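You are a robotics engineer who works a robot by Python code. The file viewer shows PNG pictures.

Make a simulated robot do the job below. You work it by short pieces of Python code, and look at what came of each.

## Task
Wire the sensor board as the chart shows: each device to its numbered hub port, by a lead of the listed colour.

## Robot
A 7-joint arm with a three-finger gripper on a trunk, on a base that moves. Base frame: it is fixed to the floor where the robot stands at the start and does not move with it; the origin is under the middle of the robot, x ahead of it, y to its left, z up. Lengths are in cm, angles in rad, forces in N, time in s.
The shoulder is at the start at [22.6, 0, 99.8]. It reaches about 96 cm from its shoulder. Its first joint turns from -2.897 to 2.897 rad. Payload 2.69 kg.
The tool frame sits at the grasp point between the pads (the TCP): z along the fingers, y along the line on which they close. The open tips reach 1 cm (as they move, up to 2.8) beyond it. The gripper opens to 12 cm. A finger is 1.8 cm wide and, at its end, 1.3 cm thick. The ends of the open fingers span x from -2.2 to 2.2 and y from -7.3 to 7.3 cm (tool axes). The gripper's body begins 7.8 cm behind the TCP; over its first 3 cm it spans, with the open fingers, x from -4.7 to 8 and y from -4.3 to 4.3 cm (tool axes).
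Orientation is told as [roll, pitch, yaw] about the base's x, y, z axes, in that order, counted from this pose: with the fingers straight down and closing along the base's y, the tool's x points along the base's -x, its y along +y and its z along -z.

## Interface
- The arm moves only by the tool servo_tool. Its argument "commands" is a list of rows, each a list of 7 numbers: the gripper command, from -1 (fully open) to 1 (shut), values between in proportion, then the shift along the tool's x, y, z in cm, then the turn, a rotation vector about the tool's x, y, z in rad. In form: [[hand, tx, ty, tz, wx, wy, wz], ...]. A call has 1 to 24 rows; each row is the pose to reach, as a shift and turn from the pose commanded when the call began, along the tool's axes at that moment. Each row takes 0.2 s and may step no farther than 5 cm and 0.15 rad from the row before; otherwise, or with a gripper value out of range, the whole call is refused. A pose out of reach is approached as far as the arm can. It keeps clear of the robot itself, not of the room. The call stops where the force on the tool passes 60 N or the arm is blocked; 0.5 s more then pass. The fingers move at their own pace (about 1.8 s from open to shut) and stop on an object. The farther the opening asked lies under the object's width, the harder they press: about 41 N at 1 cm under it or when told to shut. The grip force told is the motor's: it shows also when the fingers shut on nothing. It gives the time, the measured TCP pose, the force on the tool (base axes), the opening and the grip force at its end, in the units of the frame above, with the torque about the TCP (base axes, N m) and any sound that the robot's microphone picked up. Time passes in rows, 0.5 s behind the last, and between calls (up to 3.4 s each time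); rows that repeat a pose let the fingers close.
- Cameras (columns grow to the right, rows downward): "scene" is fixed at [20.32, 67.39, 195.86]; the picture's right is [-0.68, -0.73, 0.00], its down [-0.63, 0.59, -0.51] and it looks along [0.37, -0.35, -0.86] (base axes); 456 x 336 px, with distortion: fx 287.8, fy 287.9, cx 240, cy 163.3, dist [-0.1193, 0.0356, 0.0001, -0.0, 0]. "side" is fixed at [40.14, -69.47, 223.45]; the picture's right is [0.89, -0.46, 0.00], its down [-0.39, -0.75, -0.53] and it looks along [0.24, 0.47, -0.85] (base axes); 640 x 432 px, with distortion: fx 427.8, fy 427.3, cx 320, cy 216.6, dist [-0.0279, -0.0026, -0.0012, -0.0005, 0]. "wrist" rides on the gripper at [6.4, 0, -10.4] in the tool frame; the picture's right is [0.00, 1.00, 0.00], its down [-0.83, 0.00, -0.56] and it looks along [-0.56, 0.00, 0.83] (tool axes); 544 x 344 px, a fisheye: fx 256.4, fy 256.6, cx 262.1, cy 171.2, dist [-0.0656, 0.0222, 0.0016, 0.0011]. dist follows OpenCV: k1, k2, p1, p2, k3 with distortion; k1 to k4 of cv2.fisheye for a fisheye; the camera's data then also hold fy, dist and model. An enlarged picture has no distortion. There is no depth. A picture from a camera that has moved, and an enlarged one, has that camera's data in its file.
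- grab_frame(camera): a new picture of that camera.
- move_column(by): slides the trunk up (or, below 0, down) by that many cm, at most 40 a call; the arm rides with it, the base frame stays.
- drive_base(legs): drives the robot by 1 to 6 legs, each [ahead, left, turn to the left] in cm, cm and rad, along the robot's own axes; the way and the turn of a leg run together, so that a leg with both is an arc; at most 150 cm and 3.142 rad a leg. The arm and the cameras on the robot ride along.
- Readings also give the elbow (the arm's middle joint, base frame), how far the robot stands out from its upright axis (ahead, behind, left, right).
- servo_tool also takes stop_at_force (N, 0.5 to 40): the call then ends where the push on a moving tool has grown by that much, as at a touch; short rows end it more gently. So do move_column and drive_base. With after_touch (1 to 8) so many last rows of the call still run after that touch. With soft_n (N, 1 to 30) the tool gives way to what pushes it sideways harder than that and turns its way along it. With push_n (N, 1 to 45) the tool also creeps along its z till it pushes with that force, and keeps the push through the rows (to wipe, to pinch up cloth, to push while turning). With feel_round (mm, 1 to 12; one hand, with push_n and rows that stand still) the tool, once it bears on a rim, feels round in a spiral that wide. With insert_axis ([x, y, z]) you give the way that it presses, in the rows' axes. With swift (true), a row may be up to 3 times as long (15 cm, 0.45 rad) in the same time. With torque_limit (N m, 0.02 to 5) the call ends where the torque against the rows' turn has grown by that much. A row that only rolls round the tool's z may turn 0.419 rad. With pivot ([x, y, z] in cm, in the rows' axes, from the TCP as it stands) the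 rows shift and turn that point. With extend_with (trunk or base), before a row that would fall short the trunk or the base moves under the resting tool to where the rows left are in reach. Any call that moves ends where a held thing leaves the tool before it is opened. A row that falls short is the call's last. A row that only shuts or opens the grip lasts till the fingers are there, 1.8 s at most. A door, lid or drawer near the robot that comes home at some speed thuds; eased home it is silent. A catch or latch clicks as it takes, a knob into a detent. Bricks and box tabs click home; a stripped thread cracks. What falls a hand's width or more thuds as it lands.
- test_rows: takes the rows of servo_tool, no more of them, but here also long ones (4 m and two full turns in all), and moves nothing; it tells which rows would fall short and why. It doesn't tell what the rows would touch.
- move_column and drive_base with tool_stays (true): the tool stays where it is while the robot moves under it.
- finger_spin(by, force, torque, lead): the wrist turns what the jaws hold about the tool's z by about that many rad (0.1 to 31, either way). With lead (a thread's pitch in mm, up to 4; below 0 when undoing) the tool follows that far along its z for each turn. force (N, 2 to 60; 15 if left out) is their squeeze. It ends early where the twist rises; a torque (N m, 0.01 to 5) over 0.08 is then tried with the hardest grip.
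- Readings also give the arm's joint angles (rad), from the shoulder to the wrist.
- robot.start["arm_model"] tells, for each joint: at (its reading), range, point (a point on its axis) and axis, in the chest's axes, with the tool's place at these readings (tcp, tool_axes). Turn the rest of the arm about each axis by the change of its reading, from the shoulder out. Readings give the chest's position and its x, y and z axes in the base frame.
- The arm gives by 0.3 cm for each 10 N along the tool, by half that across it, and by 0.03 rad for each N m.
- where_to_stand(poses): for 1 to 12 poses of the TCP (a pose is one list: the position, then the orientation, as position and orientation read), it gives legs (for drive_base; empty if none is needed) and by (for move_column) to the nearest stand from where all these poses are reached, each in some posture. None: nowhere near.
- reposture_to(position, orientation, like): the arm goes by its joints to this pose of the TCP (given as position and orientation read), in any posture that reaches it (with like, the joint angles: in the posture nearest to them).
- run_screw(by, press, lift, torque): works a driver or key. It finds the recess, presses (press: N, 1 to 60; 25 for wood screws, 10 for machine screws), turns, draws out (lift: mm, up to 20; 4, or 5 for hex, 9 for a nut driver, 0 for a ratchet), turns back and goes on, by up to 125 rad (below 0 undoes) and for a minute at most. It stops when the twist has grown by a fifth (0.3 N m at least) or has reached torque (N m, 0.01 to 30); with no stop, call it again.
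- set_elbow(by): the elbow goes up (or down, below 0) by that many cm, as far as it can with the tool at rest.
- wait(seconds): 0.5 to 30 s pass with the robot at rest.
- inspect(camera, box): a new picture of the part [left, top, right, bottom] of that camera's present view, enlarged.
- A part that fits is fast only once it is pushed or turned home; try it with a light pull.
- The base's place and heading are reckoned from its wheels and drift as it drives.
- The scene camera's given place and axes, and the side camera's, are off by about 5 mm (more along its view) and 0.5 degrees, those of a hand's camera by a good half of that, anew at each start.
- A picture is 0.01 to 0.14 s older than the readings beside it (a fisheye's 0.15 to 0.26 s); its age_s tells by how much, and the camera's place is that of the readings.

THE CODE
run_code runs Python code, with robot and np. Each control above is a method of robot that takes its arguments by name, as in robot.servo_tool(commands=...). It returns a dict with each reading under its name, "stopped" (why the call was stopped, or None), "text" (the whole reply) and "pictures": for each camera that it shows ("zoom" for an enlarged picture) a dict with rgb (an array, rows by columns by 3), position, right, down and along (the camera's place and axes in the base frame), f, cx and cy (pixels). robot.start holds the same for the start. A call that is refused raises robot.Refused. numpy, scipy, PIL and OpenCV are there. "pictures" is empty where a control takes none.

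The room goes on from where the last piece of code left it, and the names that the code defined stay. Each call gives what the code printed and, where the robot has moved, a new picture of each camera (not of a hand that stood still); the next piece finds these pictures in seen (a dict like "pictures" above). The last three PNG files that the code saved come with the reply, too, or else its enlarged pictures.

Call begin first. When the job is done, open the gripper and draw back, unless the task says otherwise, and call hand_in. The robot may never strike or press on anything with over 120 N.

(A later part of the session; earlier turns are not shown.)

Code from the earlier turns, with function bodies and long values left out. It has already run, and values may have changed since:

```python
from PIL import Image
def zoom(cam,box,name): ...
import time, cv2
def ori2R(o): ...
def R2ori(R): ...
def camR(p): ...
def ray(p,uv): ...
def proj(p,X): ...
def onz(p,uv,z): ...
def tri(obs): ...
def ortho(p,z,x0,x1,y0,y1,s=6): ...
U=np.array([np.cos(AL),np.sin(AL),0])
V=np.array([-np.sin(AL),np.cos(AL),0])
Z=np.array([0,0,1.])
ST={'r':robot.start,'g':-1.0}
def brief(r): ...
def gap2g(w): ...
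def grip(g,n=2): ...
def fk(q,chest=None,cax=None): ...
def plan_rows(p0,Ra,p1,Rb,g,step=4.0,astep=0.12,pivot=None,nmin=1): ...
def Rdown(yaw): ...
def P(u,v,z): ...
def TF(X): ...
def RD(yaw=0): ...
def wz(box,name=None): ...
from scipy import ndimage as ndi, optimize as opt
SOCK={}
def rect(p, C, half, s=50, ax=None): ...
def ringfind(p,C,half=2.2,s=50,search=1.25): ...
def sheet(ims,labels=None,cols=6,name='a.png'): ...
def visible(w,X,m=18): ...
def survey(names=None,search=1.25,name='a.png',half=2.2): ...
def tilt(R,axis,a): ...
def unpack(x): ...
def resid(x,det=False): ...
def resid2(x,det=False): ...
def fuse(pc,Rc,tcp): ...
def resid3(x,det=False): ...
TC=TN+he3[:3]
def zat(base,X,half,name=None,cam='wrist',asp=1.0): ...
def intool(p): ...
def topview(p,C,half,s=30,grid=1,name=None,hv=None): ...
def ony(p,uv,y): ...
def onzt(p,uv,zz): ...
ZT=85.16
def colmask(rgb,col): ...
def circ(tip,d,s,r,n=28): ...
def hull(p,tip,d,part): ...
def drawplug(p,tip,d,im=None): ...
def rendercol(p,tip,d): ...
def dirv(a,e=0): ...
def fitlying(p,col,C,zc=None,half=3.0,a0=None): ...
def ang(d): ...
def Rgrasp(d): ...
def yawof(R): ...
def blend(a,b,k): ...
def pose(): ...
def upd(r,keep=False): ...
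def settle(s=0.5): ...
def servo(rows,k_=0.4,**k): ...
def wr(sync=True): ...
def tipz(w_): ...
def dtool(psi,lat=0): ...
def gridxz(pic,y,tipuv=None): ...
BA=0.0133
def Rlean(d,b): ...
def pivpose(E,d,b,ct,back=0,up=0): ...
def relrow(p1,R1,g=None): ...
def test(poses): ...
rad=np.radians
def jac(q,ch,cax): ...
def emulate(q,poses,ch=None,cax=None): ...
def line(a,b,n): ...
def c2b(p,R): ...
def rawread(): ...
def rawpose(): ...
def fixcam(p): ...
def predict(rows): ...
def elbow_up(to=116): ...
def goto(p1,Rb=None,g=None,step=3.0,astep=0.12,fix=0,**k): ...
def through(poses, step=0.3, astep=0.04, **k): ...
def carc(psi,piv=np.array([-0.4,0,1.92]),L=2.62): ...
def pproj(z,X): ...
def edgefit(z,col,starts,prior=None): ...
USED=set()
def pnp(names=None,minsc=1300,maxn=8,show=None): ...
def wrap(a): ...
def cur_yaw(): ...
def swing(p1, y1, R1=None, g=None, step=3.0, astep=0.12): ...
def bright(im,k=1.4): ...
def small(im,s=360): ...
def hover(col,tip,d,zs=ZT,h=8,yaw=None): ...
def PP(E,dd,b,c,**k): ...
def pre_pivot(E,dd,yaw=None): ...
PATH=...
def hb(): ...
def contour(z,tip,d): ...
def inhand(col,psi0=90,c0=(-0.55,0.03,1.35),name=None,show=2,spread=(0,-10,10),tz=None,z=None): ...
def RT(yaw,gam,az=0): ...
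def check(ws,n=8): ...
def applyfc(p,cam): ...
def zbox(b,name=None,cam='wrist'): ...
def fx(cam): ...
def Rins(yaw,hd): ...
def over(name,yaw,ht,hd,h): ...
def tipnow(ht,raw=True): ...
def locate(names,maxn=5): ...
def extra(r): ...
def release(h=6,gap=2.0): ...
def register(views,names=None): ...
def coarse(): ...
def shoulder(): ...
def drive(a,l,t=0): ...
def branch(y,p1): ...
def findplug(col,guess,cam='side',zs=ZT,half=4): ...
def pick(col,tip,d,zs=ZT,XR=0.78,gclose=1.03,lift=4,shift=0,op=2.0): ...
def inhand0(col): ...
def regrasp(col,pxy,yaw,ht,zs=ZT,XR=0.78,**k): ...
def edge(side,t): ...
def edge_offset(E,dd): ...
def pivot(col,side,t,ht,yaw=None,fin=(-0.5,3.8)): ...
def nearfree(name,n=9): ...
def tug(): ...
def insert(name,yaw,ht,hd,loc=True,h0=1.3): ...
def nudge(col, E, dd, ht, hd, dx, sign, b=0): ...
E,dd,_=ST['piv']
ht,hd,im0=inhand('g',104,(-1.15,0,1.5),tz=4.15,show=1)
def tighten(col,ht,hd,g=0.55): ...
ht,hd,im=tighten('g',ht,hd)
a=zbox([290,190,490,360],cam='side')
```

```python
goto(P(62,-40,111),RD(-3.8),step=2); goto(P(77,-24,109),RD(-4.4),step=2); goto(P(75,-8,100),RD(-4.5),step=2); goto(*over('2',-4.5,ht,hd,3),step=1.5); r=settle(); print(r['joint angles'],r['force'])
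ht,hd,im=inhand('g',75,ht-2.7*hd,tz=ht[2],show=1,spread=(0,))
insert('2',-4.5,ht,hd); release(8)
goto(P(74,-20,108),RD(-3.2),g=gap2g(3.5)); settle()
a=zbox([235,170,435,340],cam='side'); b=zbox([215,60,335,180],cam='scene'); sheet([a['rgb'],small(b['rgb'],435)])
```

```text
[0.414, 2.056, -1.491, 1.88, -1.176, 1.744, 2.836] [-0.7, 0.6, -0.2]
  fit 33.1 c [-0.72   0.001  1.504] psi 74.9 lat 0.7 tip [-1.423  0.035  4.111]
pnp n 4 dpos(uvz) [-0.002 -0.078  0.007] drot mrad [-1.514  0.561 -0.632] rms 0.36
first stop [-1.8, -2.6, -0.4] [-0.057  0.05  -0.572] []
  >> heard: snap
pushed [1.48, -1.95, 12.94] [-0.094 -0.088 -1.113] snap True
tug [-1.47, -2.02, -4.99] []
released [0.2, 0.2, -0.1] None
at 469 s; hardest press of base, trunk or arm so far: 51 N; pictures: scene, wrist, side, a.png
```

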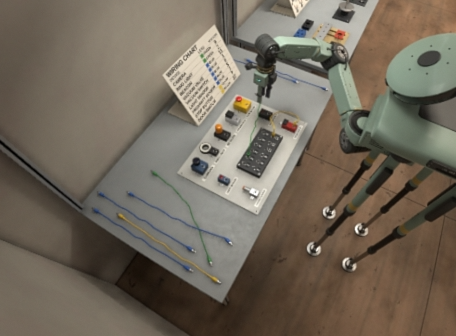

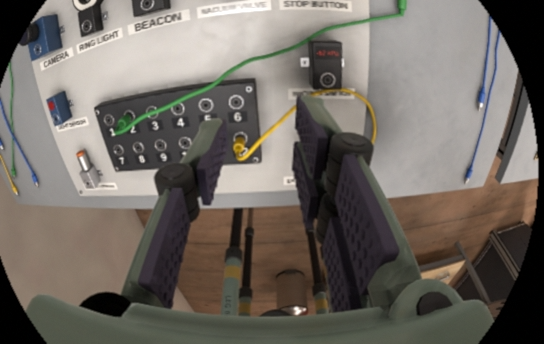

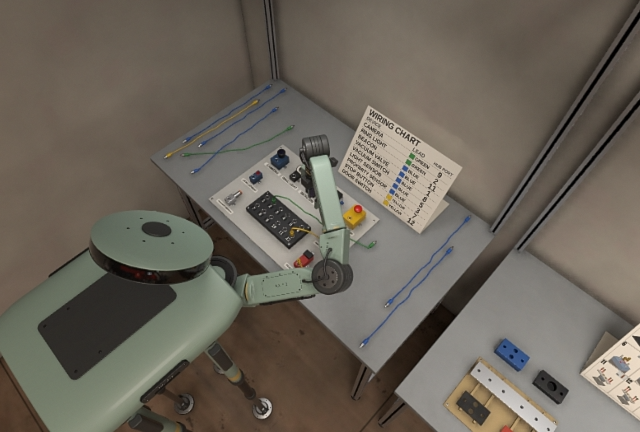

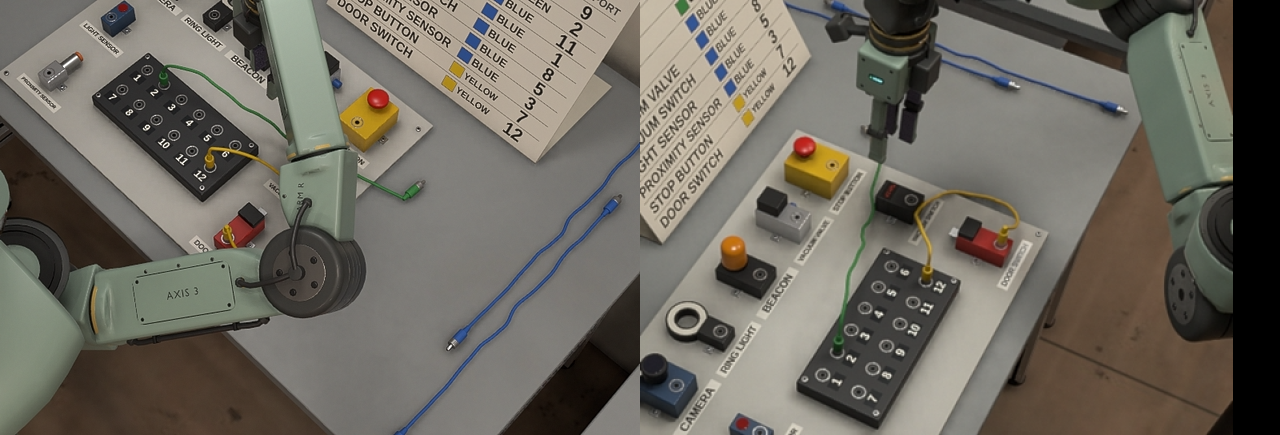

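```python
def footprint(p,tip,d,zs=ZT,XR=0.78,op=2.0,cols='ybg'):
    Rg=Rgrasp(d); pg=tip-(3.6-XR)*d; pg[2]=zs+0.3; out={}
    for n,(x0,x1,y0,y1) in dict(rear=(0.4,2.25,op/2,op/2+1.3),front=(-2.25,-0.4,op/2,op/2+1.3),thumb=(-0.95,0.95,-op/2-1.3,-op/2)).items():
        g=np.array([[x,y,0] for x in np.linspace(x0,x1,14) for y in np.linspace(y0,y1,10)]); uv=proj(p,pg+g@Rg.T)
        m=np.max([ndi.map_coordinates(colmask(p['rgb'],c),[uv[:,1],uv[:,0]],order=1) for c in cols],0); out[n]=round(float((m>0.6).mean()),2)
    return out
def hover(col,tip,d,zs=ZT,h=8,yaw=None):
    Rg=Rgrasp(d); pg=tip-2.8*d; pg[2]=zs+h
    y=branch(yawof(Rg),pg) if yaw is None else yaw
    p=pose()[0]
    swing(np.r_[pg[:2],max(min(p[2],104),pg[2])],y,g=gap2g(4.5)); goto(pg,stop_at_force=6); settle(); w=wr(); z=zat(w,tip-2.5*d,4.5)
    tip,d,q=fitlying(z,col,tip-2.7*d,zc=zs+0.65,a0=ang(d),half=2.0); print('hover',TF(tip),round(ang(d),3),round(q,2),footprint(z,tip,d,zs),'q7',ST['r']['joint angles'][6])
    return tip,d,q,drawplug(z,tip,d)
def quickpick(col,tip,d,zs=ZT,XR=1.45,op=2.0):
    pg=tip-(3.6-XR)*d
    goto([pg[0],pg[1],zs+3.4],Rgrasp(d),g=gap2g(op),step=1.2); grip(gap2g(op),1)
    r=servo([[ST['g'],0,0,0.1*k,0,0,0] for k in range(1,11)],stop_at_force=2.5); print('touch at %.2f'%(pose()[0][2]-zs))
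    r=grip(gap2g(0.9),4); print('closed',r['finger_gap'],r['gripper_force']); p,R=pose(); goto(p+Z*2,step=1); return np.array([XR-3.6,0,2.0])
tip,d=findplug('g',onz(a,(412,190),ZT+.65))
tip,d,q,im0=hover('g',tip,d)
ht=quickpick('g',tip,d)
im1=regrasp('g',P(80.5,-40,0),-1.55,ht); settle(); ht,hd,im2=inhand0('g'); sheet([small(i,300) for i in (im0,im1,im2)])
```

```text
find [ 86.707 -38.974  85.81 ] -0.07 0.86
hover [ 86.61  -38.871  85.81 ] -0.054 0.88 {'rear': 0.21, 'front': 0.0, 'thumb': 0.0} q7 -2.595
touch at 2.54
closed 1.33 15.0
relaid [ 80.763 -42.454  85.81 ] -1.54 0.91
touch at 2.61 [-0.1, -0.5, 0.9] True
 at table: ex -0.01 ey -0.01 dang -0.01 q 0.89
closed 1.28 8.2 [-0.2, 0.8, 2.9]
lifted 1.28 8.7 [0.0, -0.7, -0.4]
  flat fit 42.1 c [-0.171  0.003  1.973] psi 2.4 tip [-2.868  0.     2.086]
at 504 s; hardest press of base, trunk or arm so far: 51 N; pictures: scene, wrist, side, a.png
```

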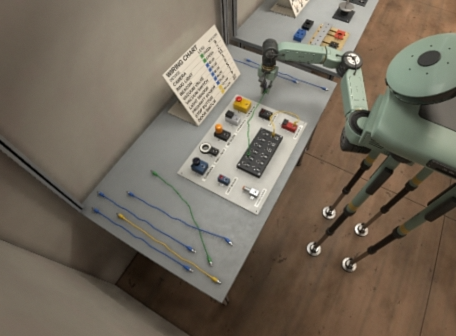

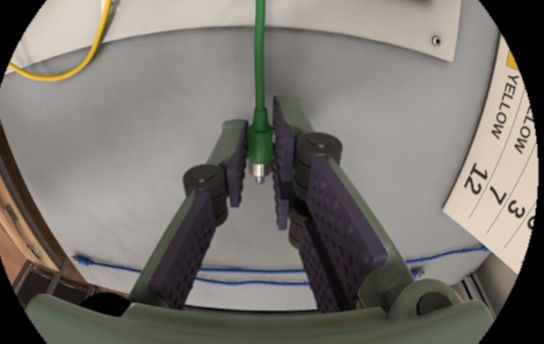

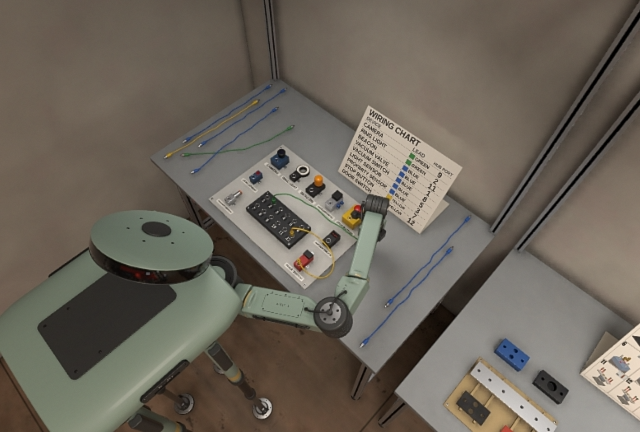

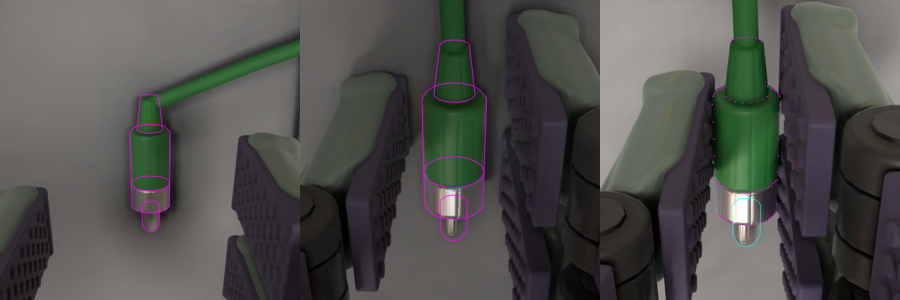

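```python
def pivot(col,side,t,ht,yaw=None):
    E,dd=edge(side,t); sh=float(np.clip(ht[0]+2.75,-0.35,0.25))
    path=[(b,(c[0]+sh*w_,c[1]-sh*(1-w_)*0.6)) for (b,c),w_ in zip(PATH[:7],(1,1,1,0.9,0.8,0.6,0.4))]
    p1,R1=PP(E,dd,*path[0],back=1.0,up=2.5); pv=p1.copy(); pv[2]=max(pose()[0][2],ZT+6.5)
    y=branch(yawof(Rlean(dd,0)),pv) if yaw is None else yaw
    swing(pv,y,step=2.2); elbow_up(118); r=goto(p1,R1,astep=0.09,stop_at_force=8)
    if r['stopped']: raise RuntimeError('touched while leaning %s'%r['force'])
    elbow_up(114); settle(); wr()
    r=goto(*PP(E,dd,*path[0],back=0.7,up=0.4),step=0.7,stop_at_force=4)
    if r['stopped']: raise RuntimeError('touched on the way down %s'%r['force'])
    settle(); wr(); off,gs,im0=edge_offset(E,dd); print('edge off %.2f strength %.2f'%(off,gs),'elbow',ST['r']['elbow'][2])
    if abs(off)>0.35 or gs<0.03: Image.fromarray(im0).save('a.png'); raise RuntimeError('edge?')
    E=E+dd*off; ST['piv']=(E,dd,path)
    r=through([PP(E,dd,*path[0],back=0.2,up=0.08),PP(E,dd,*path[0],back=-0.05,up=0.08),PP(E,dd,*path[1],back=-0.1,up=0.0),PP(E,dd,*path[2],back=-0.1,up=-0.05)],step=0.12); F=[r['force']]
    f=-np.array(r['force'])@dd
    if f<1.2 or f>16: print(F); zbox([212,110,312,210],'a.png'); raise RuntimeError('corner force %.1f'%f)
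    r=through([PP(E,dd,*path[k],back=-0.1,up=-0.05) for k in (3,4)],step=0.2); F.append(r['force']); im1=hb()
    r=through([PP(E,dd,*path[k],back=-0.05,up=-0.05) for k in (5,6)],step=0.2); F.append(r['force']); settle()
    ht,hd,im2=inhand(col,62,(-0.45,0,1.6),tz=path[6][1][1]+0.3,show=1,spread=(0,-10,10))
    xe=ht[0]-hd[0]/hd[2]*(ht[2]-2.4); tg=float(np.interp(xe,[-0.85,-0.6],[77,88])); c=ht-0.3*hd; cz=3.8
    dx=float(np.clip(xe-(cz-2.4)/np.tan(rad(tg))-c[0],0,0.95)); fin=(path[6][1][0]+dx,cz); print('xe %.2f target %.0f dx %.2f'%(xe,tg,dx))
    r=through([PP(E,dd,0,fin,back=-0.05,up=-0.05)],step=0.15); F.append(r['force']); print('forces',F,r['finger_gap'],r['gripper_force'])
    r=through([PP(E,dd,0,fin,back=0.4,up=0.2),PP(E,dd,0,fin,back=0.6,up=3.5)],step=0.5); settle()
    ht,hd,im3=inhand(col,tg,(xe+0.9/np.tan(rad(tg)),0,1.45),tz=cz+0.3,show=1)
    sheet([small(im0,260),small(im1,260),small(im2,260),small(im3,260)]); return ht,hd
E,dd=edge('F',6.5)
check([(P(78,-30,104),RD(-1.4)),(P(62,-8,106),RD(-0.7)),(P(51,6.5,100),RD(0)),PP(E,dd,*PATH[0],back=1,up=2.5),PP(E,dd,*PATH[0]),PP(E,dd,*PATH[-1])])
goto(P(78,-30,104),RD(-1.4),step=2); goto(P(60,-8,106),RD(-0.7),step=2); goto(P(50,6.5,100),RD(0),step=2); settle()
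a=zbox([195,150,385,320],cam='side'); b=zbox([195,95,315,215],cam='scene'); sheet([a['rgb'],small(b['rgb'],435)])
```

```text
0 q [ 1.11  1.95 -1.25  1.69 -1.14  1.82 -1.04] elb [ 50. -50. 117.] minz 112 err 0.00 wrist [ 78. -30. 128.]
1 q [ 0.82  2.05 -1.04  2.07 -0.89  1.75 -0.98] elb [ 55. -43. 121.] minz 118 err 0.00 wrist [ 62.  -8. 130.]
2 q [ 0.3   2.06 -1.19  2.16 -0.96  1.58 -1.17] elb [ 62. -28. 121.] minz 121 err 0.00 wrist [ 51.   6. 124.]
3 q [ 0.31  1.59 -1.46  1.9  -0.73  1.62 -1.48] elb [ 67. -29. 104.] minz 104 err 0.00 wrist [ 69.   7. 108.]
4 q [ 0.31  1.56 -1.5   1.88 -0.77  1.62 -1.52] elb [ 67. -29. 103.] minz 103 err 0.00 wrist [ 70.   7. 105.]
5 q [ 0.29  1.93 -1.44  2.26 -1.21  1.44 -1.17] elb [ 65. -28. 116.] minz 104 err 0.00 wrist [ 53.   6. 113.]
at 513 s; hardest press of base, trunk or arm so far: 51 N; pictures: scene, wrist, side, a.png
```

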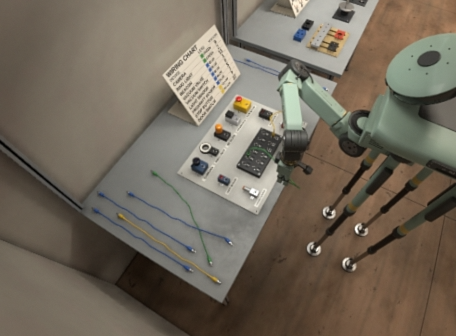

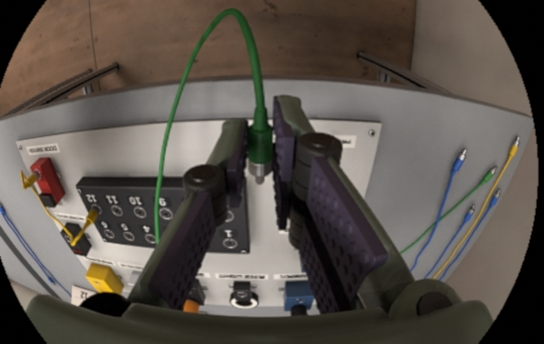

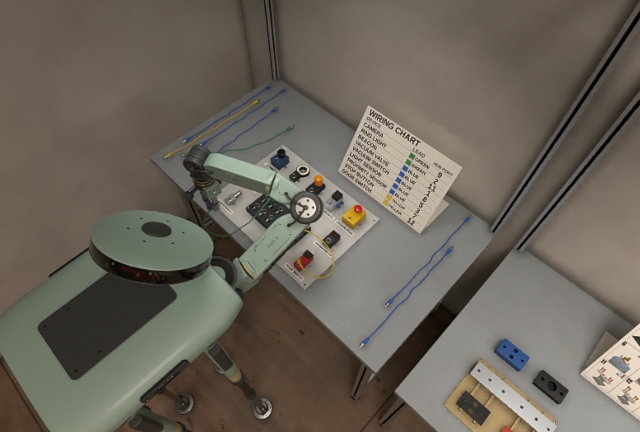

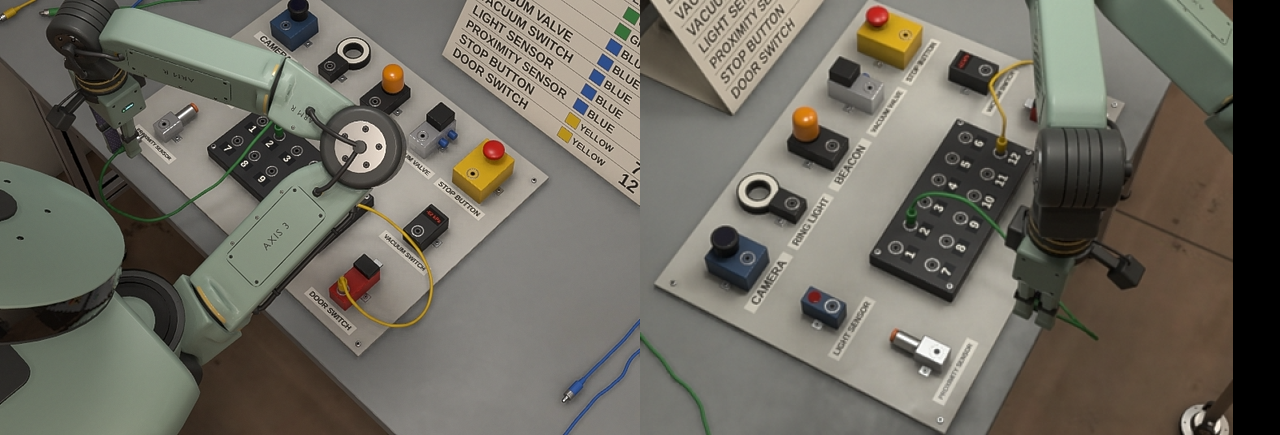

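```python
ht,hd=pivot('g','F',6.5,ht,yaw=BA)
ht,hd,im=tighten('g',ht,hd)
```

```text
edge off 0.12 strength 0.07 elbow 112.29
  fit 43.7 c [-0.834  0.002  1.389] psi 81.2 lat 0.5 tip [-1.249  0.028  4.057]
xe -0.99 target 77 dx 0.00
forces [[-7.0, -1.0, 2.3], [-2.8, -1.2, -0.4], [-3.5, 0.6, -0.7], [-0.5, -0.6, 0.5]] 1.28 9.8
  fit 34.6 c [-0.958 -0.001  1.477] psi 86.5 lat 0.9 tip [-1.122  0.04   4.172]
  fit 35.6 c [-0.981 -0.005  1.513] psi 86.8 lat 0.6 tip [-1.13   0.025  4.209]
gap 1.28 22.9
at 537 s; hardest press of base, trunk or arm so far: 51 N; pictures: scene, wrist, side, a.png
```

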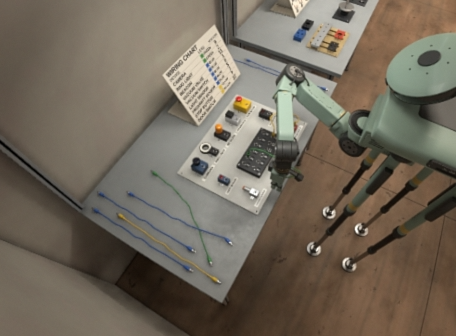

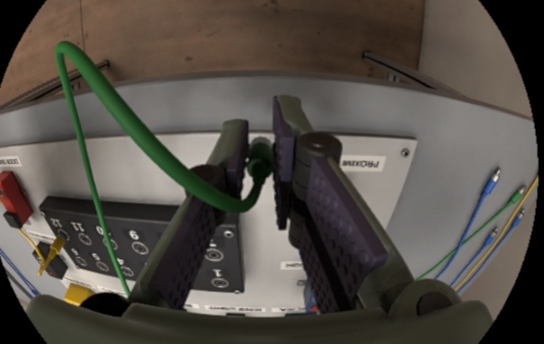

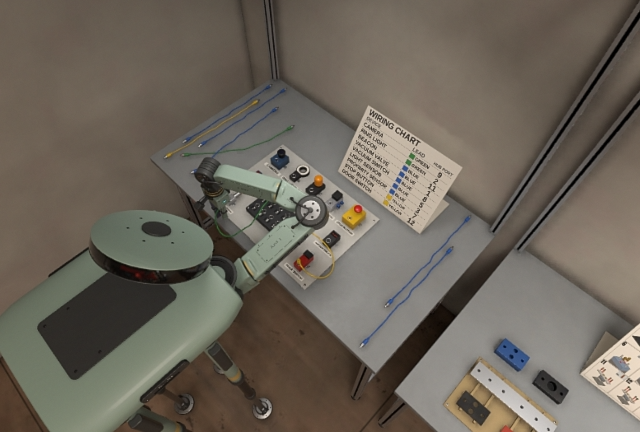

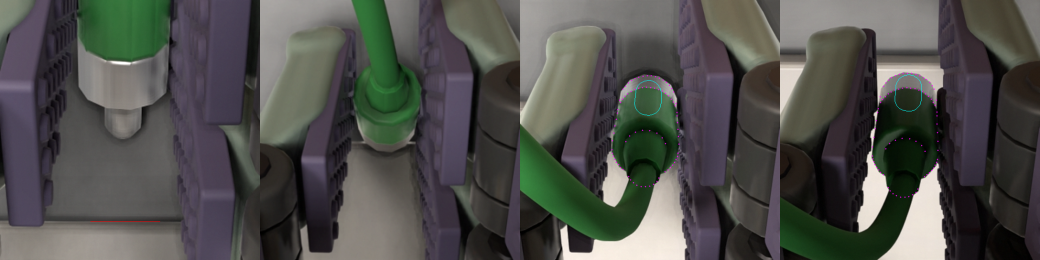

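```python
goto(P(52,4,102),RD(0),step=2); goto(P(66,-14,106),RD(0.2),step=2); goto(P(82,-14,105),RD(0.5),step=2); goto(P(85,0,100),RD(0.9),step=2); goto(*over('ring',0.9,ht,hd,3),step=1.5); r=settle(); print(r['joint angles'],r['force'])
ht,hd,im=inhand('g',87,ht-2.7*hd,tz=ht[2],show=1,spread=(0,))
b=zbox([185,95,305,205],cam='scene'); sheet([small(im,334),b['rgb']])
```

```text
[0.241, 1.794, -1.424, 1.316, -1.382, 1.822, -2.92] [0.0, -0.3, 0.5]
  fit 48.4 c [-1.02  -0.001  1.547] psi 87.0 lat 0.7 tip [-1.159  0.034  4.243]
at 548 s; hardest press of base, trunk or arm so far: 51 N; pictures: scene, wrist, side, a.png
```

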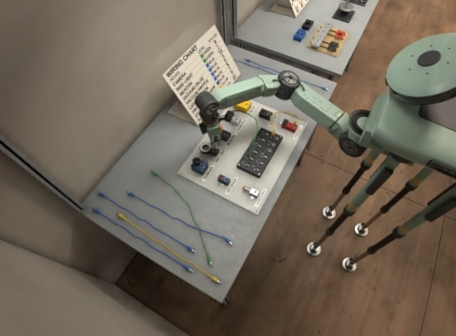

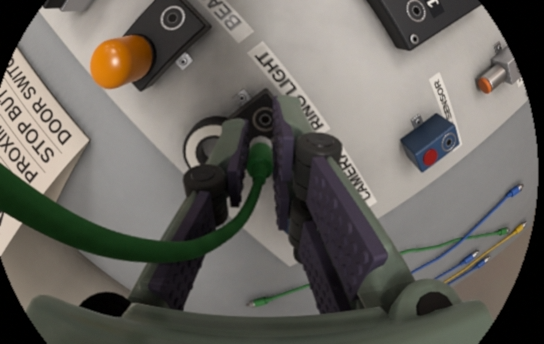

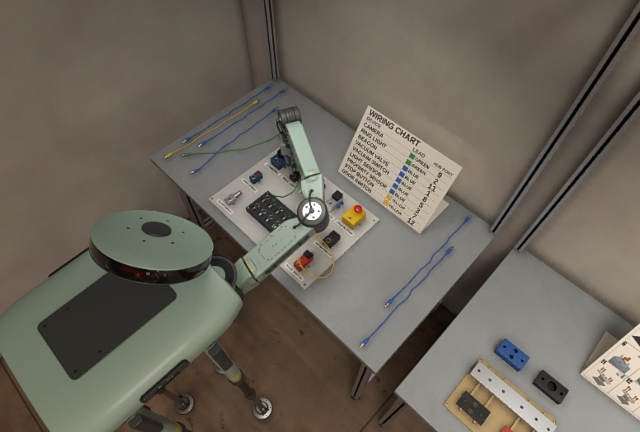

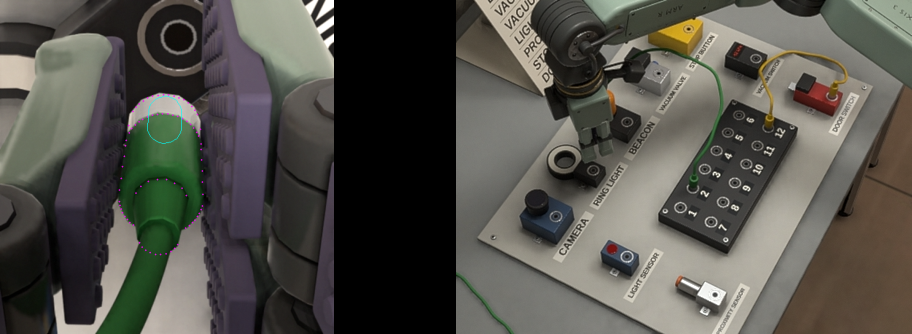

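```python
def atz(ht,z): return TC+(ht-TC)*(z-TC[2])/(ht[2]-TC[2])
def tighten(col,ht,hd,g=0.55):
    r=grip(gap2g(g),3); settle(); return recheck(col,ht,hd)
def recheck(col,ht,hd):
    psi=np.degrees(np.arctan2(hd[2],-hd[0])); t2,d2,im=inhand(col,psi,ht-2.7*hd,tz=ht[2]-0.04,show=1,spread=(0,)); print('gap',ST['r']['finger_gap'],ST['r']['gripper_force']); return t2,d2,im
def overview(name='a.png'):
    a=zbox([205,135,395,305],cam='side'); b=zbox([175,85,310,215],cam='scene'); sheet([a['rgb'],small(b['rgb'],435)],name=name)
ht=atz(ht,4.14)
insert('ring',0.9,ht,hd); release(9)
goto(P(80,3,110),RD(0),g=gap2g(2.5)); goto(P(66,-25,112),RD(-1.5)); goto(P(62,-52,104),RD(-3.0)); settle(); overview()
```

```text
too few
first stop [-0.2, 1.2, 0.6] [-0.205 -0.183 -0.454] []
  >> heard: snap
pushed [1.7, 2.54, 16.01] [-0.039  0.008 -1.073] snap True
tug [-0.66, 5.19, 0.44] []
released [0.5, -0.3, 0.3] None
at 574 s; hardest press of base, trunk or arm so far: 51 N; pictures: scene, wrist, side, a.png
```

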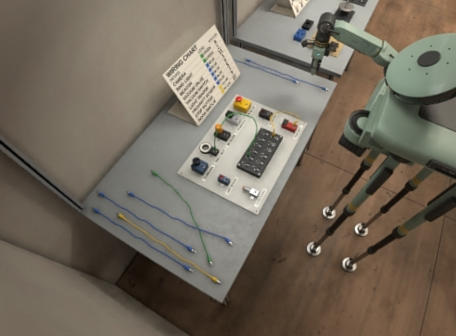

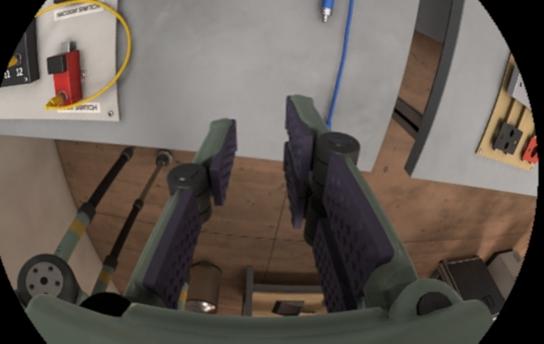

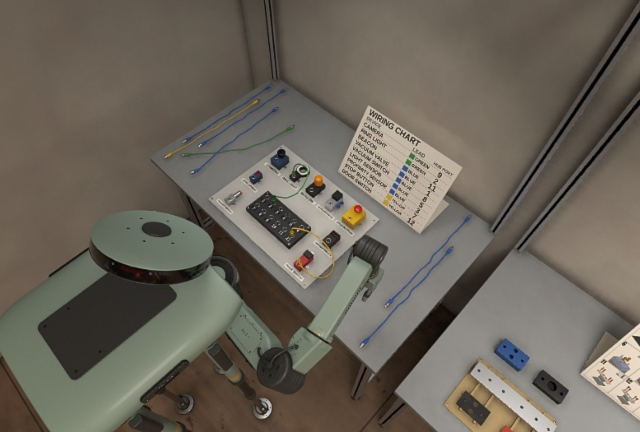

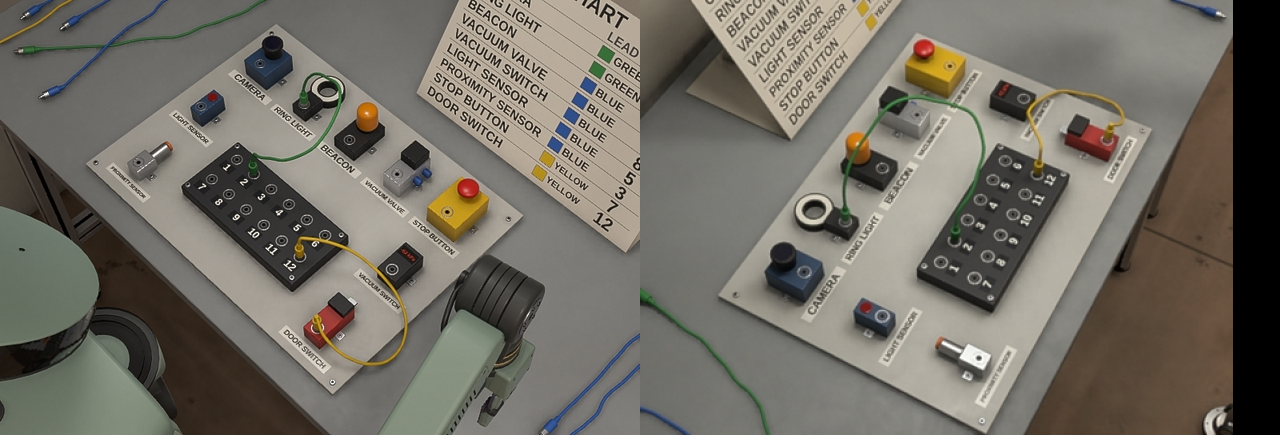

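```python
def pivot(col,side,t,ht,yaw=None):
    E,dd=edge(side,t); sh=float(np.clip(ht[0]+2.75,-0.35,0.25))
    path=[(b,(c[0]+sh*w_,c[1]-sh*(1-w_)*0.6)) for (b,c),w_ in zip(PATH[:6]+[(12,(-1.58,3.55))],(1,1,1,0.9,0.8,0.6,0.4))]
    p1,R1=PP(E,dd,*path[0],back=1.0,up=2.5); pv=p1.copy(); pv[2]=max(pose()[0][2],ZT+6.5)
    y=branch(yawof(Rlean(dd,0)),pv) if yaw is None else yaw
    swing(pv,y,step=2.2); elbow_up(118); r=goto(p1,R1,astep=0.09,stop_at_force=8)
    if r['stopped']: raise RuntimeError('touched while leaning %s'%r['force'])
    elbow_up(114); settle(); wr()
    r=goto(*PP(E,dd,*path[0],back=0.7,up=0.4),step=0.7,stop_at_force=4)
    if r['stopped']: raise RuntimeError('touched on the way down %s'%r['force'])
    settle(); wr(); off,gs,im0=edge_offset(E,dd); print('edge off %.2f strength %.2f'%(off,gs),'elbow',ST['r']['elbow'][2])
    if abs(off)>0.35 or gs<0.03: Image.fromarray(im0).save('a.png'); raise RuntimeError('edge?')
    E=E+dd*off; ST['piv']=(E,dd,path)
    r=through([PP(E,dd,*path[0],back=0.2,up=0.08),PP(E,dd,*path[0],back=-0.05,up=0.08),PP(E,dd,*path[1],back=-0.1,up=0.0),PP(E,dd,*path[2],back=-0.1,up=-0.05)],step=0.12); F=[r['force']]
    f=-np.array(r['force'])@dd
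    if f<1.2 or f>16: print(F); zbox([212,110,312,210],'a.png'); raise RuntimeError('corner force %.1f'%f)
    r=through([PP(E,dd,*path[k],back=-0.1,up=-0.05) for k in (3,4)],step=0.2); F.append(r['force']); im1=hb()
    r=through([PP(E,dd,*path[k],back=-0.05,up=-0.05) for k in (5,6)],step=0.2); F.append(r['force']); settle()
    ht,hd,im2=inhand(col,60,(-0.45,0,1.6),tz=path[6][1][1]+0.3,show=1,spread=(0,-10,10))
    xe=ht[0]-hd[0]/hd[2]*(ht[2]-2.4); tg=float(np.interp(xe,[-0.85,-0.55],[76,86])); c=ht-0.3*hd; cz=3.8
    dx=float(np.clip(xe-(cz-2.4)/np.tan(rad(tg))-c[0],-0.1,1.1)); fin=(path[6][1][0]+dx,cz); print('xe %.2f target %.0f dx %.2f'%(xe,tg,dx))
    r=through([PP(E,dd,0,fin,back=-0.05,up=-0.05)],step=0.15); F.append(r['force']); print('forces',F,r['finger_gap'],r['gripper_force'])
    r=through([PP(E,dd,0,fin,back=0.4,up=0.2),PP(E,dd,0,fin,back=0.6,up=3.5)],step=0.5); settle()
    ht,hd,im3=inhand(col,tg,(xe+0.9/np.tan(rad(tg)),0,1.45),tz=cz+0.25,show=1)
    sheet([small(im0,240),small(im1,240),small(im2,240),small(im3,240)]); return ht,hd
tip,d=findplug('b',P(71,-57.8,0))
tip,d,q,im0=hover('b',tip,d)
im1=pick('b',tip,d); settle(); ht,hd,im2=inhand0('b')
goto(P(56,-54,97),RD(-3.2),step=2); goto(P(48,-54,104),RD(-3.2),step=2); settle()
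a=zbox([310,190,490,370],cam='side'); sheet([small(i,300) for i in (im1,im2,a['rgb'])])
```

```text
find [ 69.327 -57.808  85.81 ] -3.13 0.9
hover [ 69.423 -57.665  85.81 ] -3.133 0.9 {'rear': 0.0, 'front': 0.0, 'thumb': 0.0} q7 0.058
touch at 2.57 [-0.9, -0.7, 0.5] True
 at table: ex -0.05 ey -0.03 dang -0.00 q 0.93
closed 1.29 8.3 [0.6, 0.2, 2.0]
lifted 1.29 8.4 [-0.2, 0.3, -0.4]
  flat fit 44.0 c [-0.236 -0.005  1.983] psi 1.8 tip [-2.935  0.007  2.067]
  >> out of reach, approached as far as the arm can: row 5 (row 5: the arm would meet the robot's body; short by 0.8 cm and 0.0 rad)
SHORT 2.538119750014995 0.0051358704989927844 [2.084, 1.709, -1.002, 2.056, -1.148, 1.99, 0.176]
at 594 s; hardest press of base, trunk or arm so far: 51 N; pictures: scene, wrist, side, a.png
```

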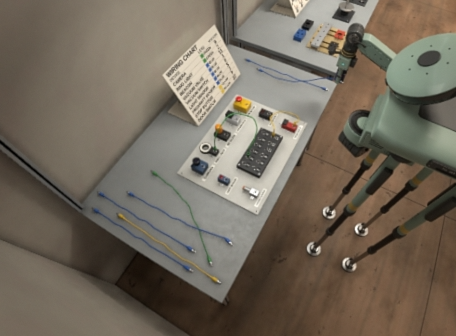

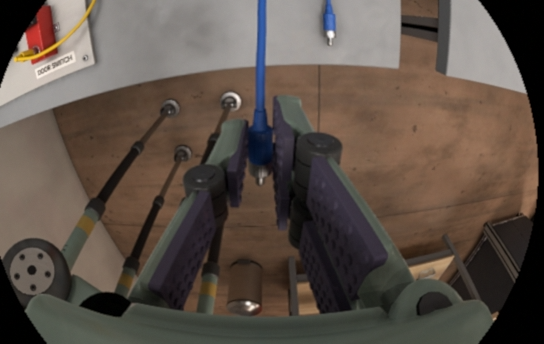

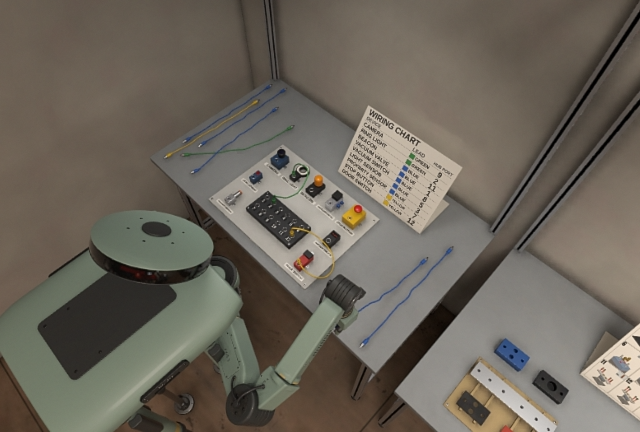

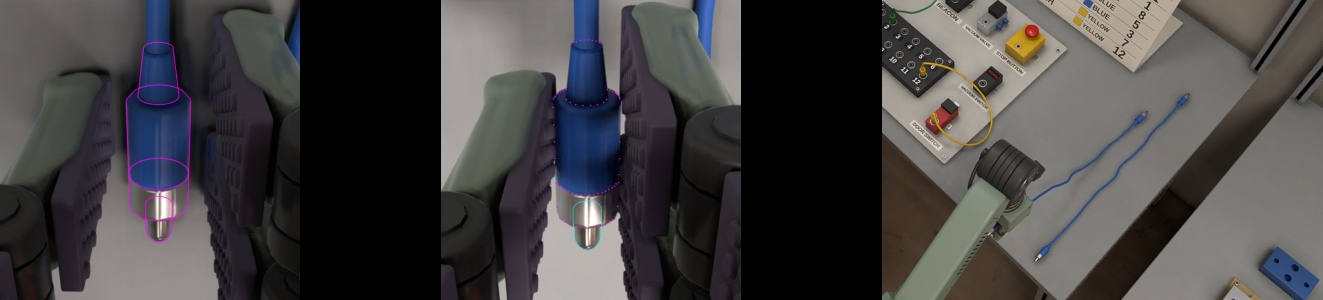

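```python
goto(P(62,-48,101),RD(-3.6),step=2); goto(P(75,-43,96),RD(-4.3),step=2)
ht,hd=pivot('b','R',78.3,ht,yaw=-4.71+BA)
ht,hd,im=tighten('b',ht,hd)
```

```text
edge off 0.15 strength 0.15 elbow 118.3
  fit 35.4 c [-0.756  0.031  1.597] psi 58.0 lat 2.3 tip [-2.187  0.138  3.884]
xe -1.26 target 76 dx 0.42
forces [[1.5, -5.2, -1.5], [0.8, -3.0, 0.2], [1.6, -2.4, -0.1], [0.8, -2.0, 0.3]] 1.28 8.5
  fit 37.7 c [-0.817  0.018  1.458] psi 83.4 lat -0.3 tip [-1.126  0.003  4.14 ]
  fit 39.5 c [-0.837  0.007  1.488] psi 83.6 lat -0.4 tip [-1.137 -0.012  4.171]
gap 1.27 23.2
at 622 s; hardest press of base, trunk or arm so far: 51 N; pictures: scene, wrist, side, a.png
```

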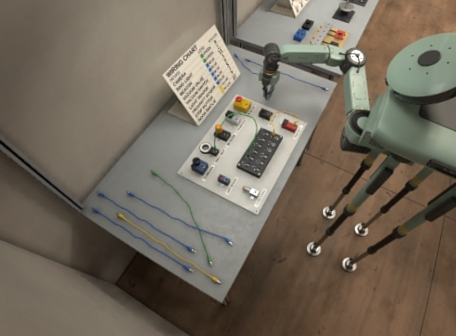

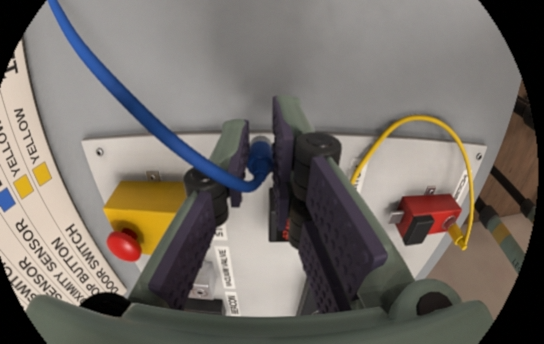

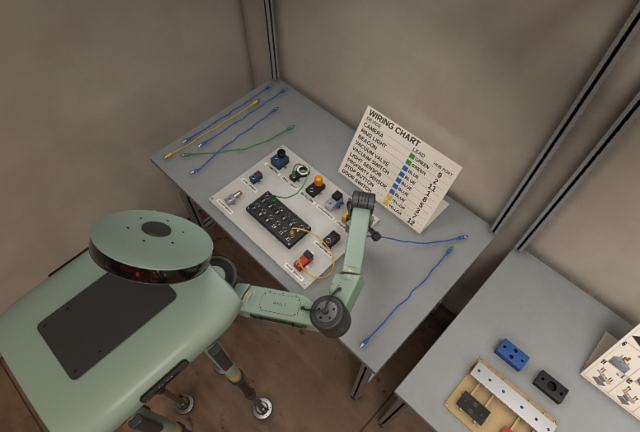

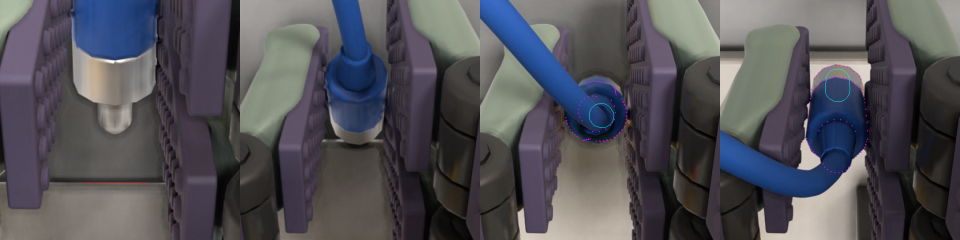

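```python
def inhand(col,psi0=90,c0=(-0.55,0.03,1.35),name=None,show=2,spread=(0,-10,10),tz=None,z=None,tx=None):
    z=z or intool(zbox([212,110,312,210])); c0=np.array(c0,float); vd=(c0-TC)/np.linalg.norm(c0-TC); pv=np.cross(vd,[0,1,0])
    starts=[np.r_[c0+k*pv,rad(psi0+a),0] for a in spread for k in (0,-0.25,0.25)]
    if tx is None and tz is not None and psi0==60: tx=ST['piv'][2][6][1][0]-0.12
    def prior(x):
        c=(x[4]/0.04)**2+((x[1]-0.02)/0.2)**2
        if tz is not None: c+=((x[2]+2.7*np.sin(x[3])-tz)/0.08)**2
        if tx is not None: c+=((x[0]-2.7*np.cos(x[3])-tx)/0.12)**2
        return c
    tip,d,res,im=edgefit(z,col,starts,prior=prior)
    for f,x in res[:show]: print('  fit %.1f c'%-f,x[:3],'psi %.1f lat %.1f'%(np.degrees(x[3]),np.degrees(x[4])),'tip',x[:3]+2.7*dtool(x[3],x[4]))
    if name: Image.fromarray(im).save(name)
    ST['z']=z
    return tip,d,im
def map3d(name='a.png',ur=(46,100),vr=(-48,32),extra_im=None):
    a=zbox([190,115,410,315],cam='side'); b=zbox([165,70,320,225],cam='scene')
    g=np.stack(np.meshgrid(np.arange(*ur,0.3),np.arange(*vr,0.3),np.arange(85.4,114,0.3),indexing='ij'),-1).reshape(-1,3).astype(np.float32)
    X=g[:,:1]*U+g[:,1:2]*V+g[:,2:]*Z; ua=np.round(pproj(a,X)).astype(int); ub=np.round(pproj(b,X)).astype(int)
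    def look(m,uv):
        ok=(uv[:,0]>=0)&(uv[:,1]>=0)&(uv[:,0]<m.shape[1])&(uv[:,1]<m.shape[0]); o=np.zeros(len(uv),bool); o[ok]=m[uv[ok,1],uv[ok,0]]; return o
    s=11; im=np.full((int((ur[1]-ur[0])*s),int((vr[1]-vr[0])*s),3),235,np.uint8)
    def px(u,v): return int((vr[1]-v)*s),int((ur[1]-u)*s)
    cv2.rectangle(im,px(92.3,20),px(54.3,-34),(150,150,150),1); cv2.rectangle(im,px(72.5,5),px(61.5,-19.2),(150,150,150),1)
    for n,p in SOCK.items():
        t=TF(p); cv2.circle(im,px(*t[:2]),9,(0,0,0),-1 if n in USED else 1); cv2.putText(im,n,(px(*t[:2])[0]-8,px(*t[:2])[1]+22),0,0.4,(0,0,0),1)
    for u in range(50,int(ur[1]),10): cv2.putText(im,str(u),(0,px(u,0)[1]+4),0,0.4,(90,90,90),1)
    for v in range(int(np.ceil(vr[0]/10))*10,int(vr[1]),10): cv2.putText(im,str(v),(px(0,v)[0]-8,10),0,0.4,(90,90,90),1)
    for col,cc in (('y',(220,170,0)),('g',(0,150,40)),('b',(30,70,230))):
        ms=[]
        for p in (a,b):
            m=(colmask(p['rgb'],col)>(0.75 if col!='b' else 0.6)).astype(np.uint8); big=cv2.dilate(cv2.morphologyEx(m,cv2.MORPH_OPEN,np.ones((9,9),np.uint8)),np.ones((7,7),np.uint8)); ms.append((m>0)&(big==0))
        pts=g[look(ms[0],ua)&look(ms[1],ub)]; done=[]
        for q in pts[np.argsort(pts[:,2])]: cv2.circle(im,px(q[0],q[1]),2,cc,-1)
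        for q in pts[np.argsort(-pts[:,2])]:
            if all(np.hypot(*(q[:2]-e))>4.5 for e in done): done.append(q[:2]); cv2.putText(im,'%.0f'%q[2],(px(q[0],q[1])[0]+5,px(q[0],q[1])[1]-3),0,0.42,(200,0,0),1)
    out=np.hstack([im,np.vstack([cv2.resize(a['rgb'],(int(im.shape[0]*0.72),im.shape[0]//2),interpolation=cv2.INTER_AREA),cv2.resize(b['rgb'],(int(im.shape[0]*0.72),im.shape[0]-im.shape[0]//2),interpolation=cv2.INTER_AREA)])])
    Image.fromarray(out).save(name)
goto(P(66,-48,100),RD(-4.0),step=2); goto(P(55,-50,107),RD(-3.4),step=2); settle()
t0=time.time(); map3d(); print(time.time()-t0)
```

```text
12.638011455535889
at 627 s; hardest press of base, trunk or arm so far: 51 N; pictures: scene, wrist, side, a.png
```

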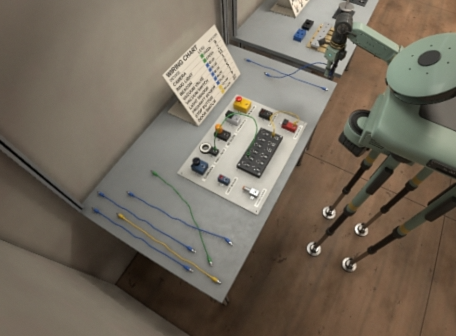

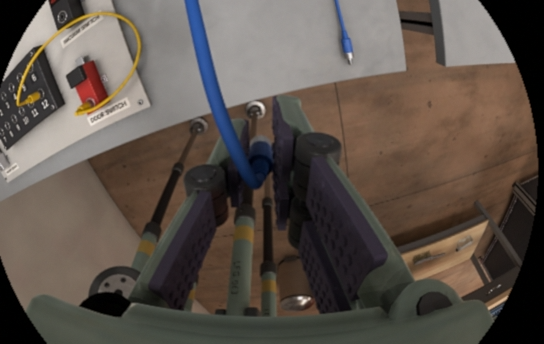

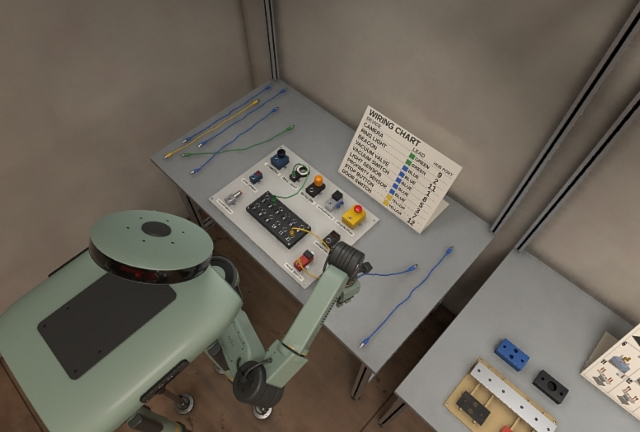

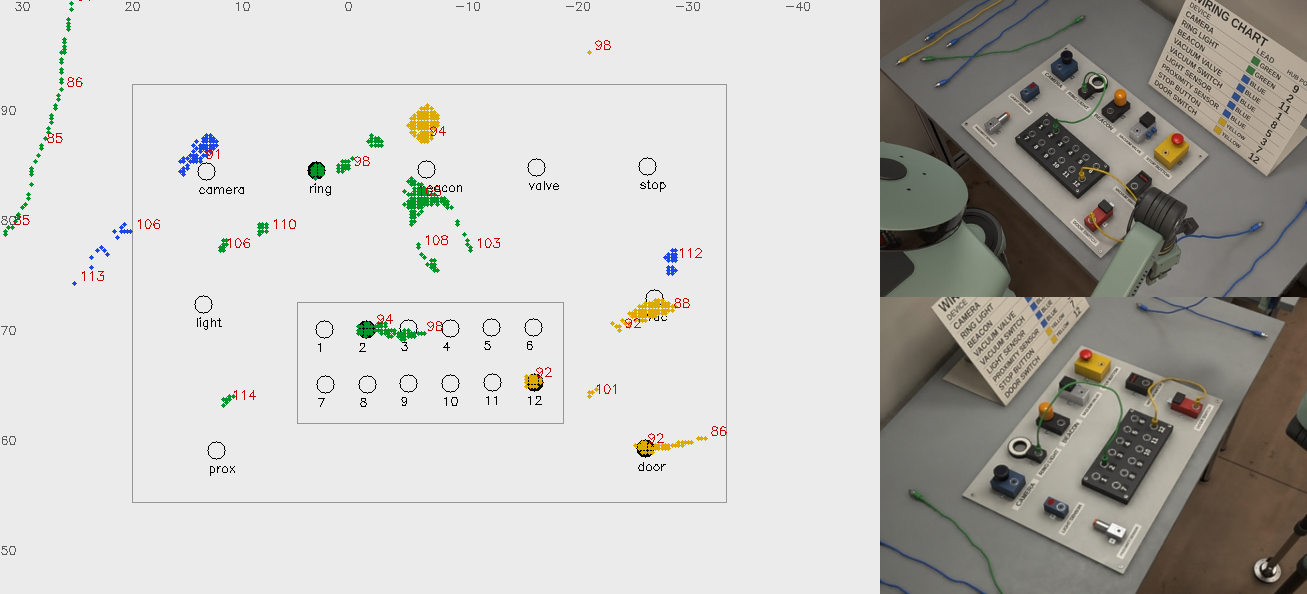

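```python
def clearance(name,yaw,ht,hd,op=2.0):
    p,R=over(name,yaw,ht,hd,-1.0); best=9
    boxes=[((0.39,2.2),(0.6,op/2+1.3),(-2.2,2.65)),((-2.2,-0.39),(0.6,op/2+1.3),(-2.2,2.65)),((-0.9,0.9),(-op/2-1.3,-0.6),(-2.2,2.65))]
    for n in USED:
        c=(SOCK[n]+np.outer(np.linspace(0,3.0,8),Z)-p)@R
        for b in boxes:
            b=np.array(b); best=min(best,np.linalg.norm(c-np.clip(c,b[:,0],b[:,1]),axis=1).min()-0.65)
    return round(best,2)
print([(y,clearance('11',y,ht,hd)) for y in (-3.14,-3.4,-3.6,-3.9,-4.7)])
def go(p,R,step=2.0,f=5):
    r=goto(p,R,step=step,stop_at_force=f)
    if r['stopped']: raise RuntimeError('felt %s at %s'%(r['force'],TF(pose()[0])))
    return r
goto(P(66,-36,110),RD(-3.5),step=2); goto(P(70,-22,107),RD(-3.5),step=2); go(P(66,-13.5,101),RD(-3.5)); go(*over('11',-3.5,ht,hd,3),step=1.5); r=settle(); print(r['force'])
ht,hd,im=recheck('b',ht,hd)
insert('11',-3.5,ht,hd); release(12)
go(P(62,-22,109),RD(-3.4)); goto(P(70,-44,106),RD(-2.5),g=gap2g(3.5)); settle()
a=zbox([235,170,455,350],cam='side'); b=zbox([215,50,335,180],cam='scene'); sheet([a['rgb'],small(b['rgb'],435)])
```

```text
[(-3.14, np.float64(0.85)), (-3.4, np.float64(0.73)), (-3.6, np.float64(0.44)), (-3.9, np.float64(-0.23)), (-4.7, np.float64(0.24))]
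[0.8, 0.0, 0.0]
  fit 25.6 c [-0.829  0.002  1.478] psi 84.4 lat -0.2 tip [-1.095 -0.009  4.165]
gap 1.27 23.7
pnp n 4 dpos(uvz) [ 0.054 -0.04   0.066] drot mrad [ 1.161 -0.109  0.245] rms 0.55
first stop [0.5, -0.6, 0.7] [-0.121 -0.018 -0.289] []
Traceback (most recent call last):
  File "code72", line 16, in <module>
    insert('11',-3.5,ht,hd); release(12)
    ~~~~~~^^^^^^^^^^^^^^^^^
  File "code57", line 17, in insert
    if e[2]>-0.3: zbox([192,90,332,230],'a.png'); raise RuntimeError('not in the hole')
                                                  ^^^^^^^^^^^^^^^^^^^^^^^^^^^^^^^^^^^^^
RuntimeError: not in the hole
at 645 s; hardest press of base, trunk or arm so far: 51 N; pictures: scene, wrist, side, a.png
```

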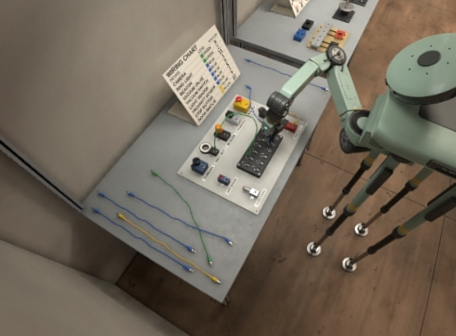

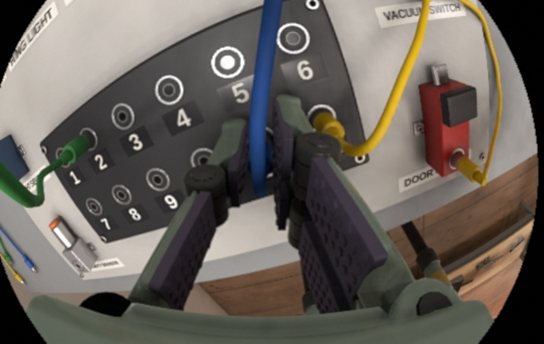

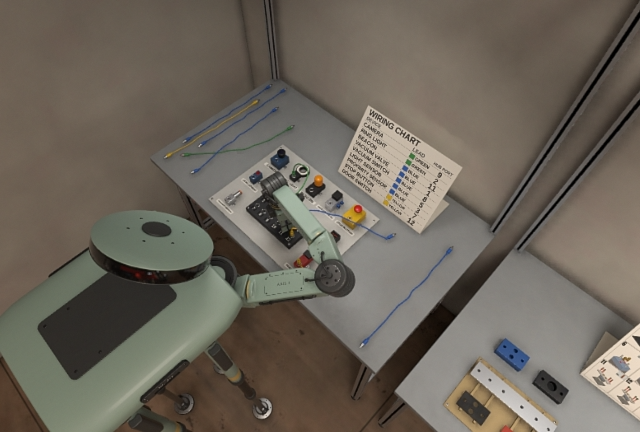

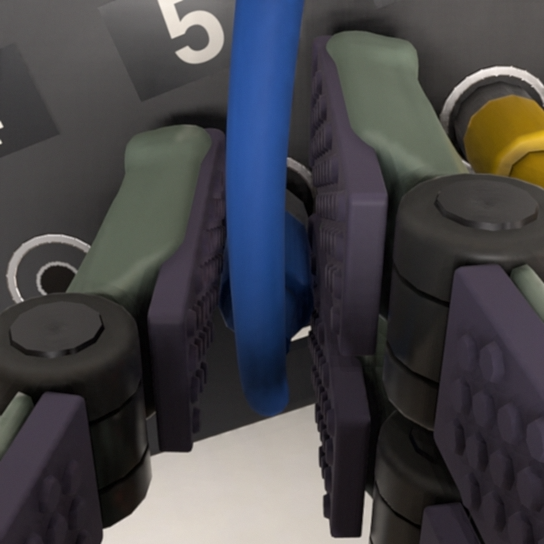

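```python
settle(); locate(['5','6','4','3','9','8','7'],maxn=5); print(TF(tipnow(ht,False)-SOCK['11']))
p,R=pose(); dn=R.T@(-Z)
r=servo([[ST['g'],*(dn*0.07*k),0,0,0] for k in range(1,9)],stop_at_force=8); print(r['force'],extra(r)); settle(); locate(['5','6','4','3','9','8','7'],maxn=5); print(TF(tipnow(ht,False)-SOCK['11']),ST['r']['mean force'])
zbox([212,110,312,210],'a.png');
```

```text
pnp n 5 dpos(uvz) [ 0.021 -0.099 -0.039] drot mrad [-0.144  3.214 -0.091] rms 0.46
[-0.073  0.041 -0.328]
[0.2, -0.7, 7.5] []
pnp n 5 dpos(uvz) [-0.01  -0.065 -0.11 ] drot mrad [ 0.088 -0.034 -0.319] rms 0.30
[-0.071  0.042 -0.487] [0.53, -1.34, 7.31]
at 648 s; hardest press of base, trunk or arm so far: 51 N; pictures: scene, wrist, side, a.png
```

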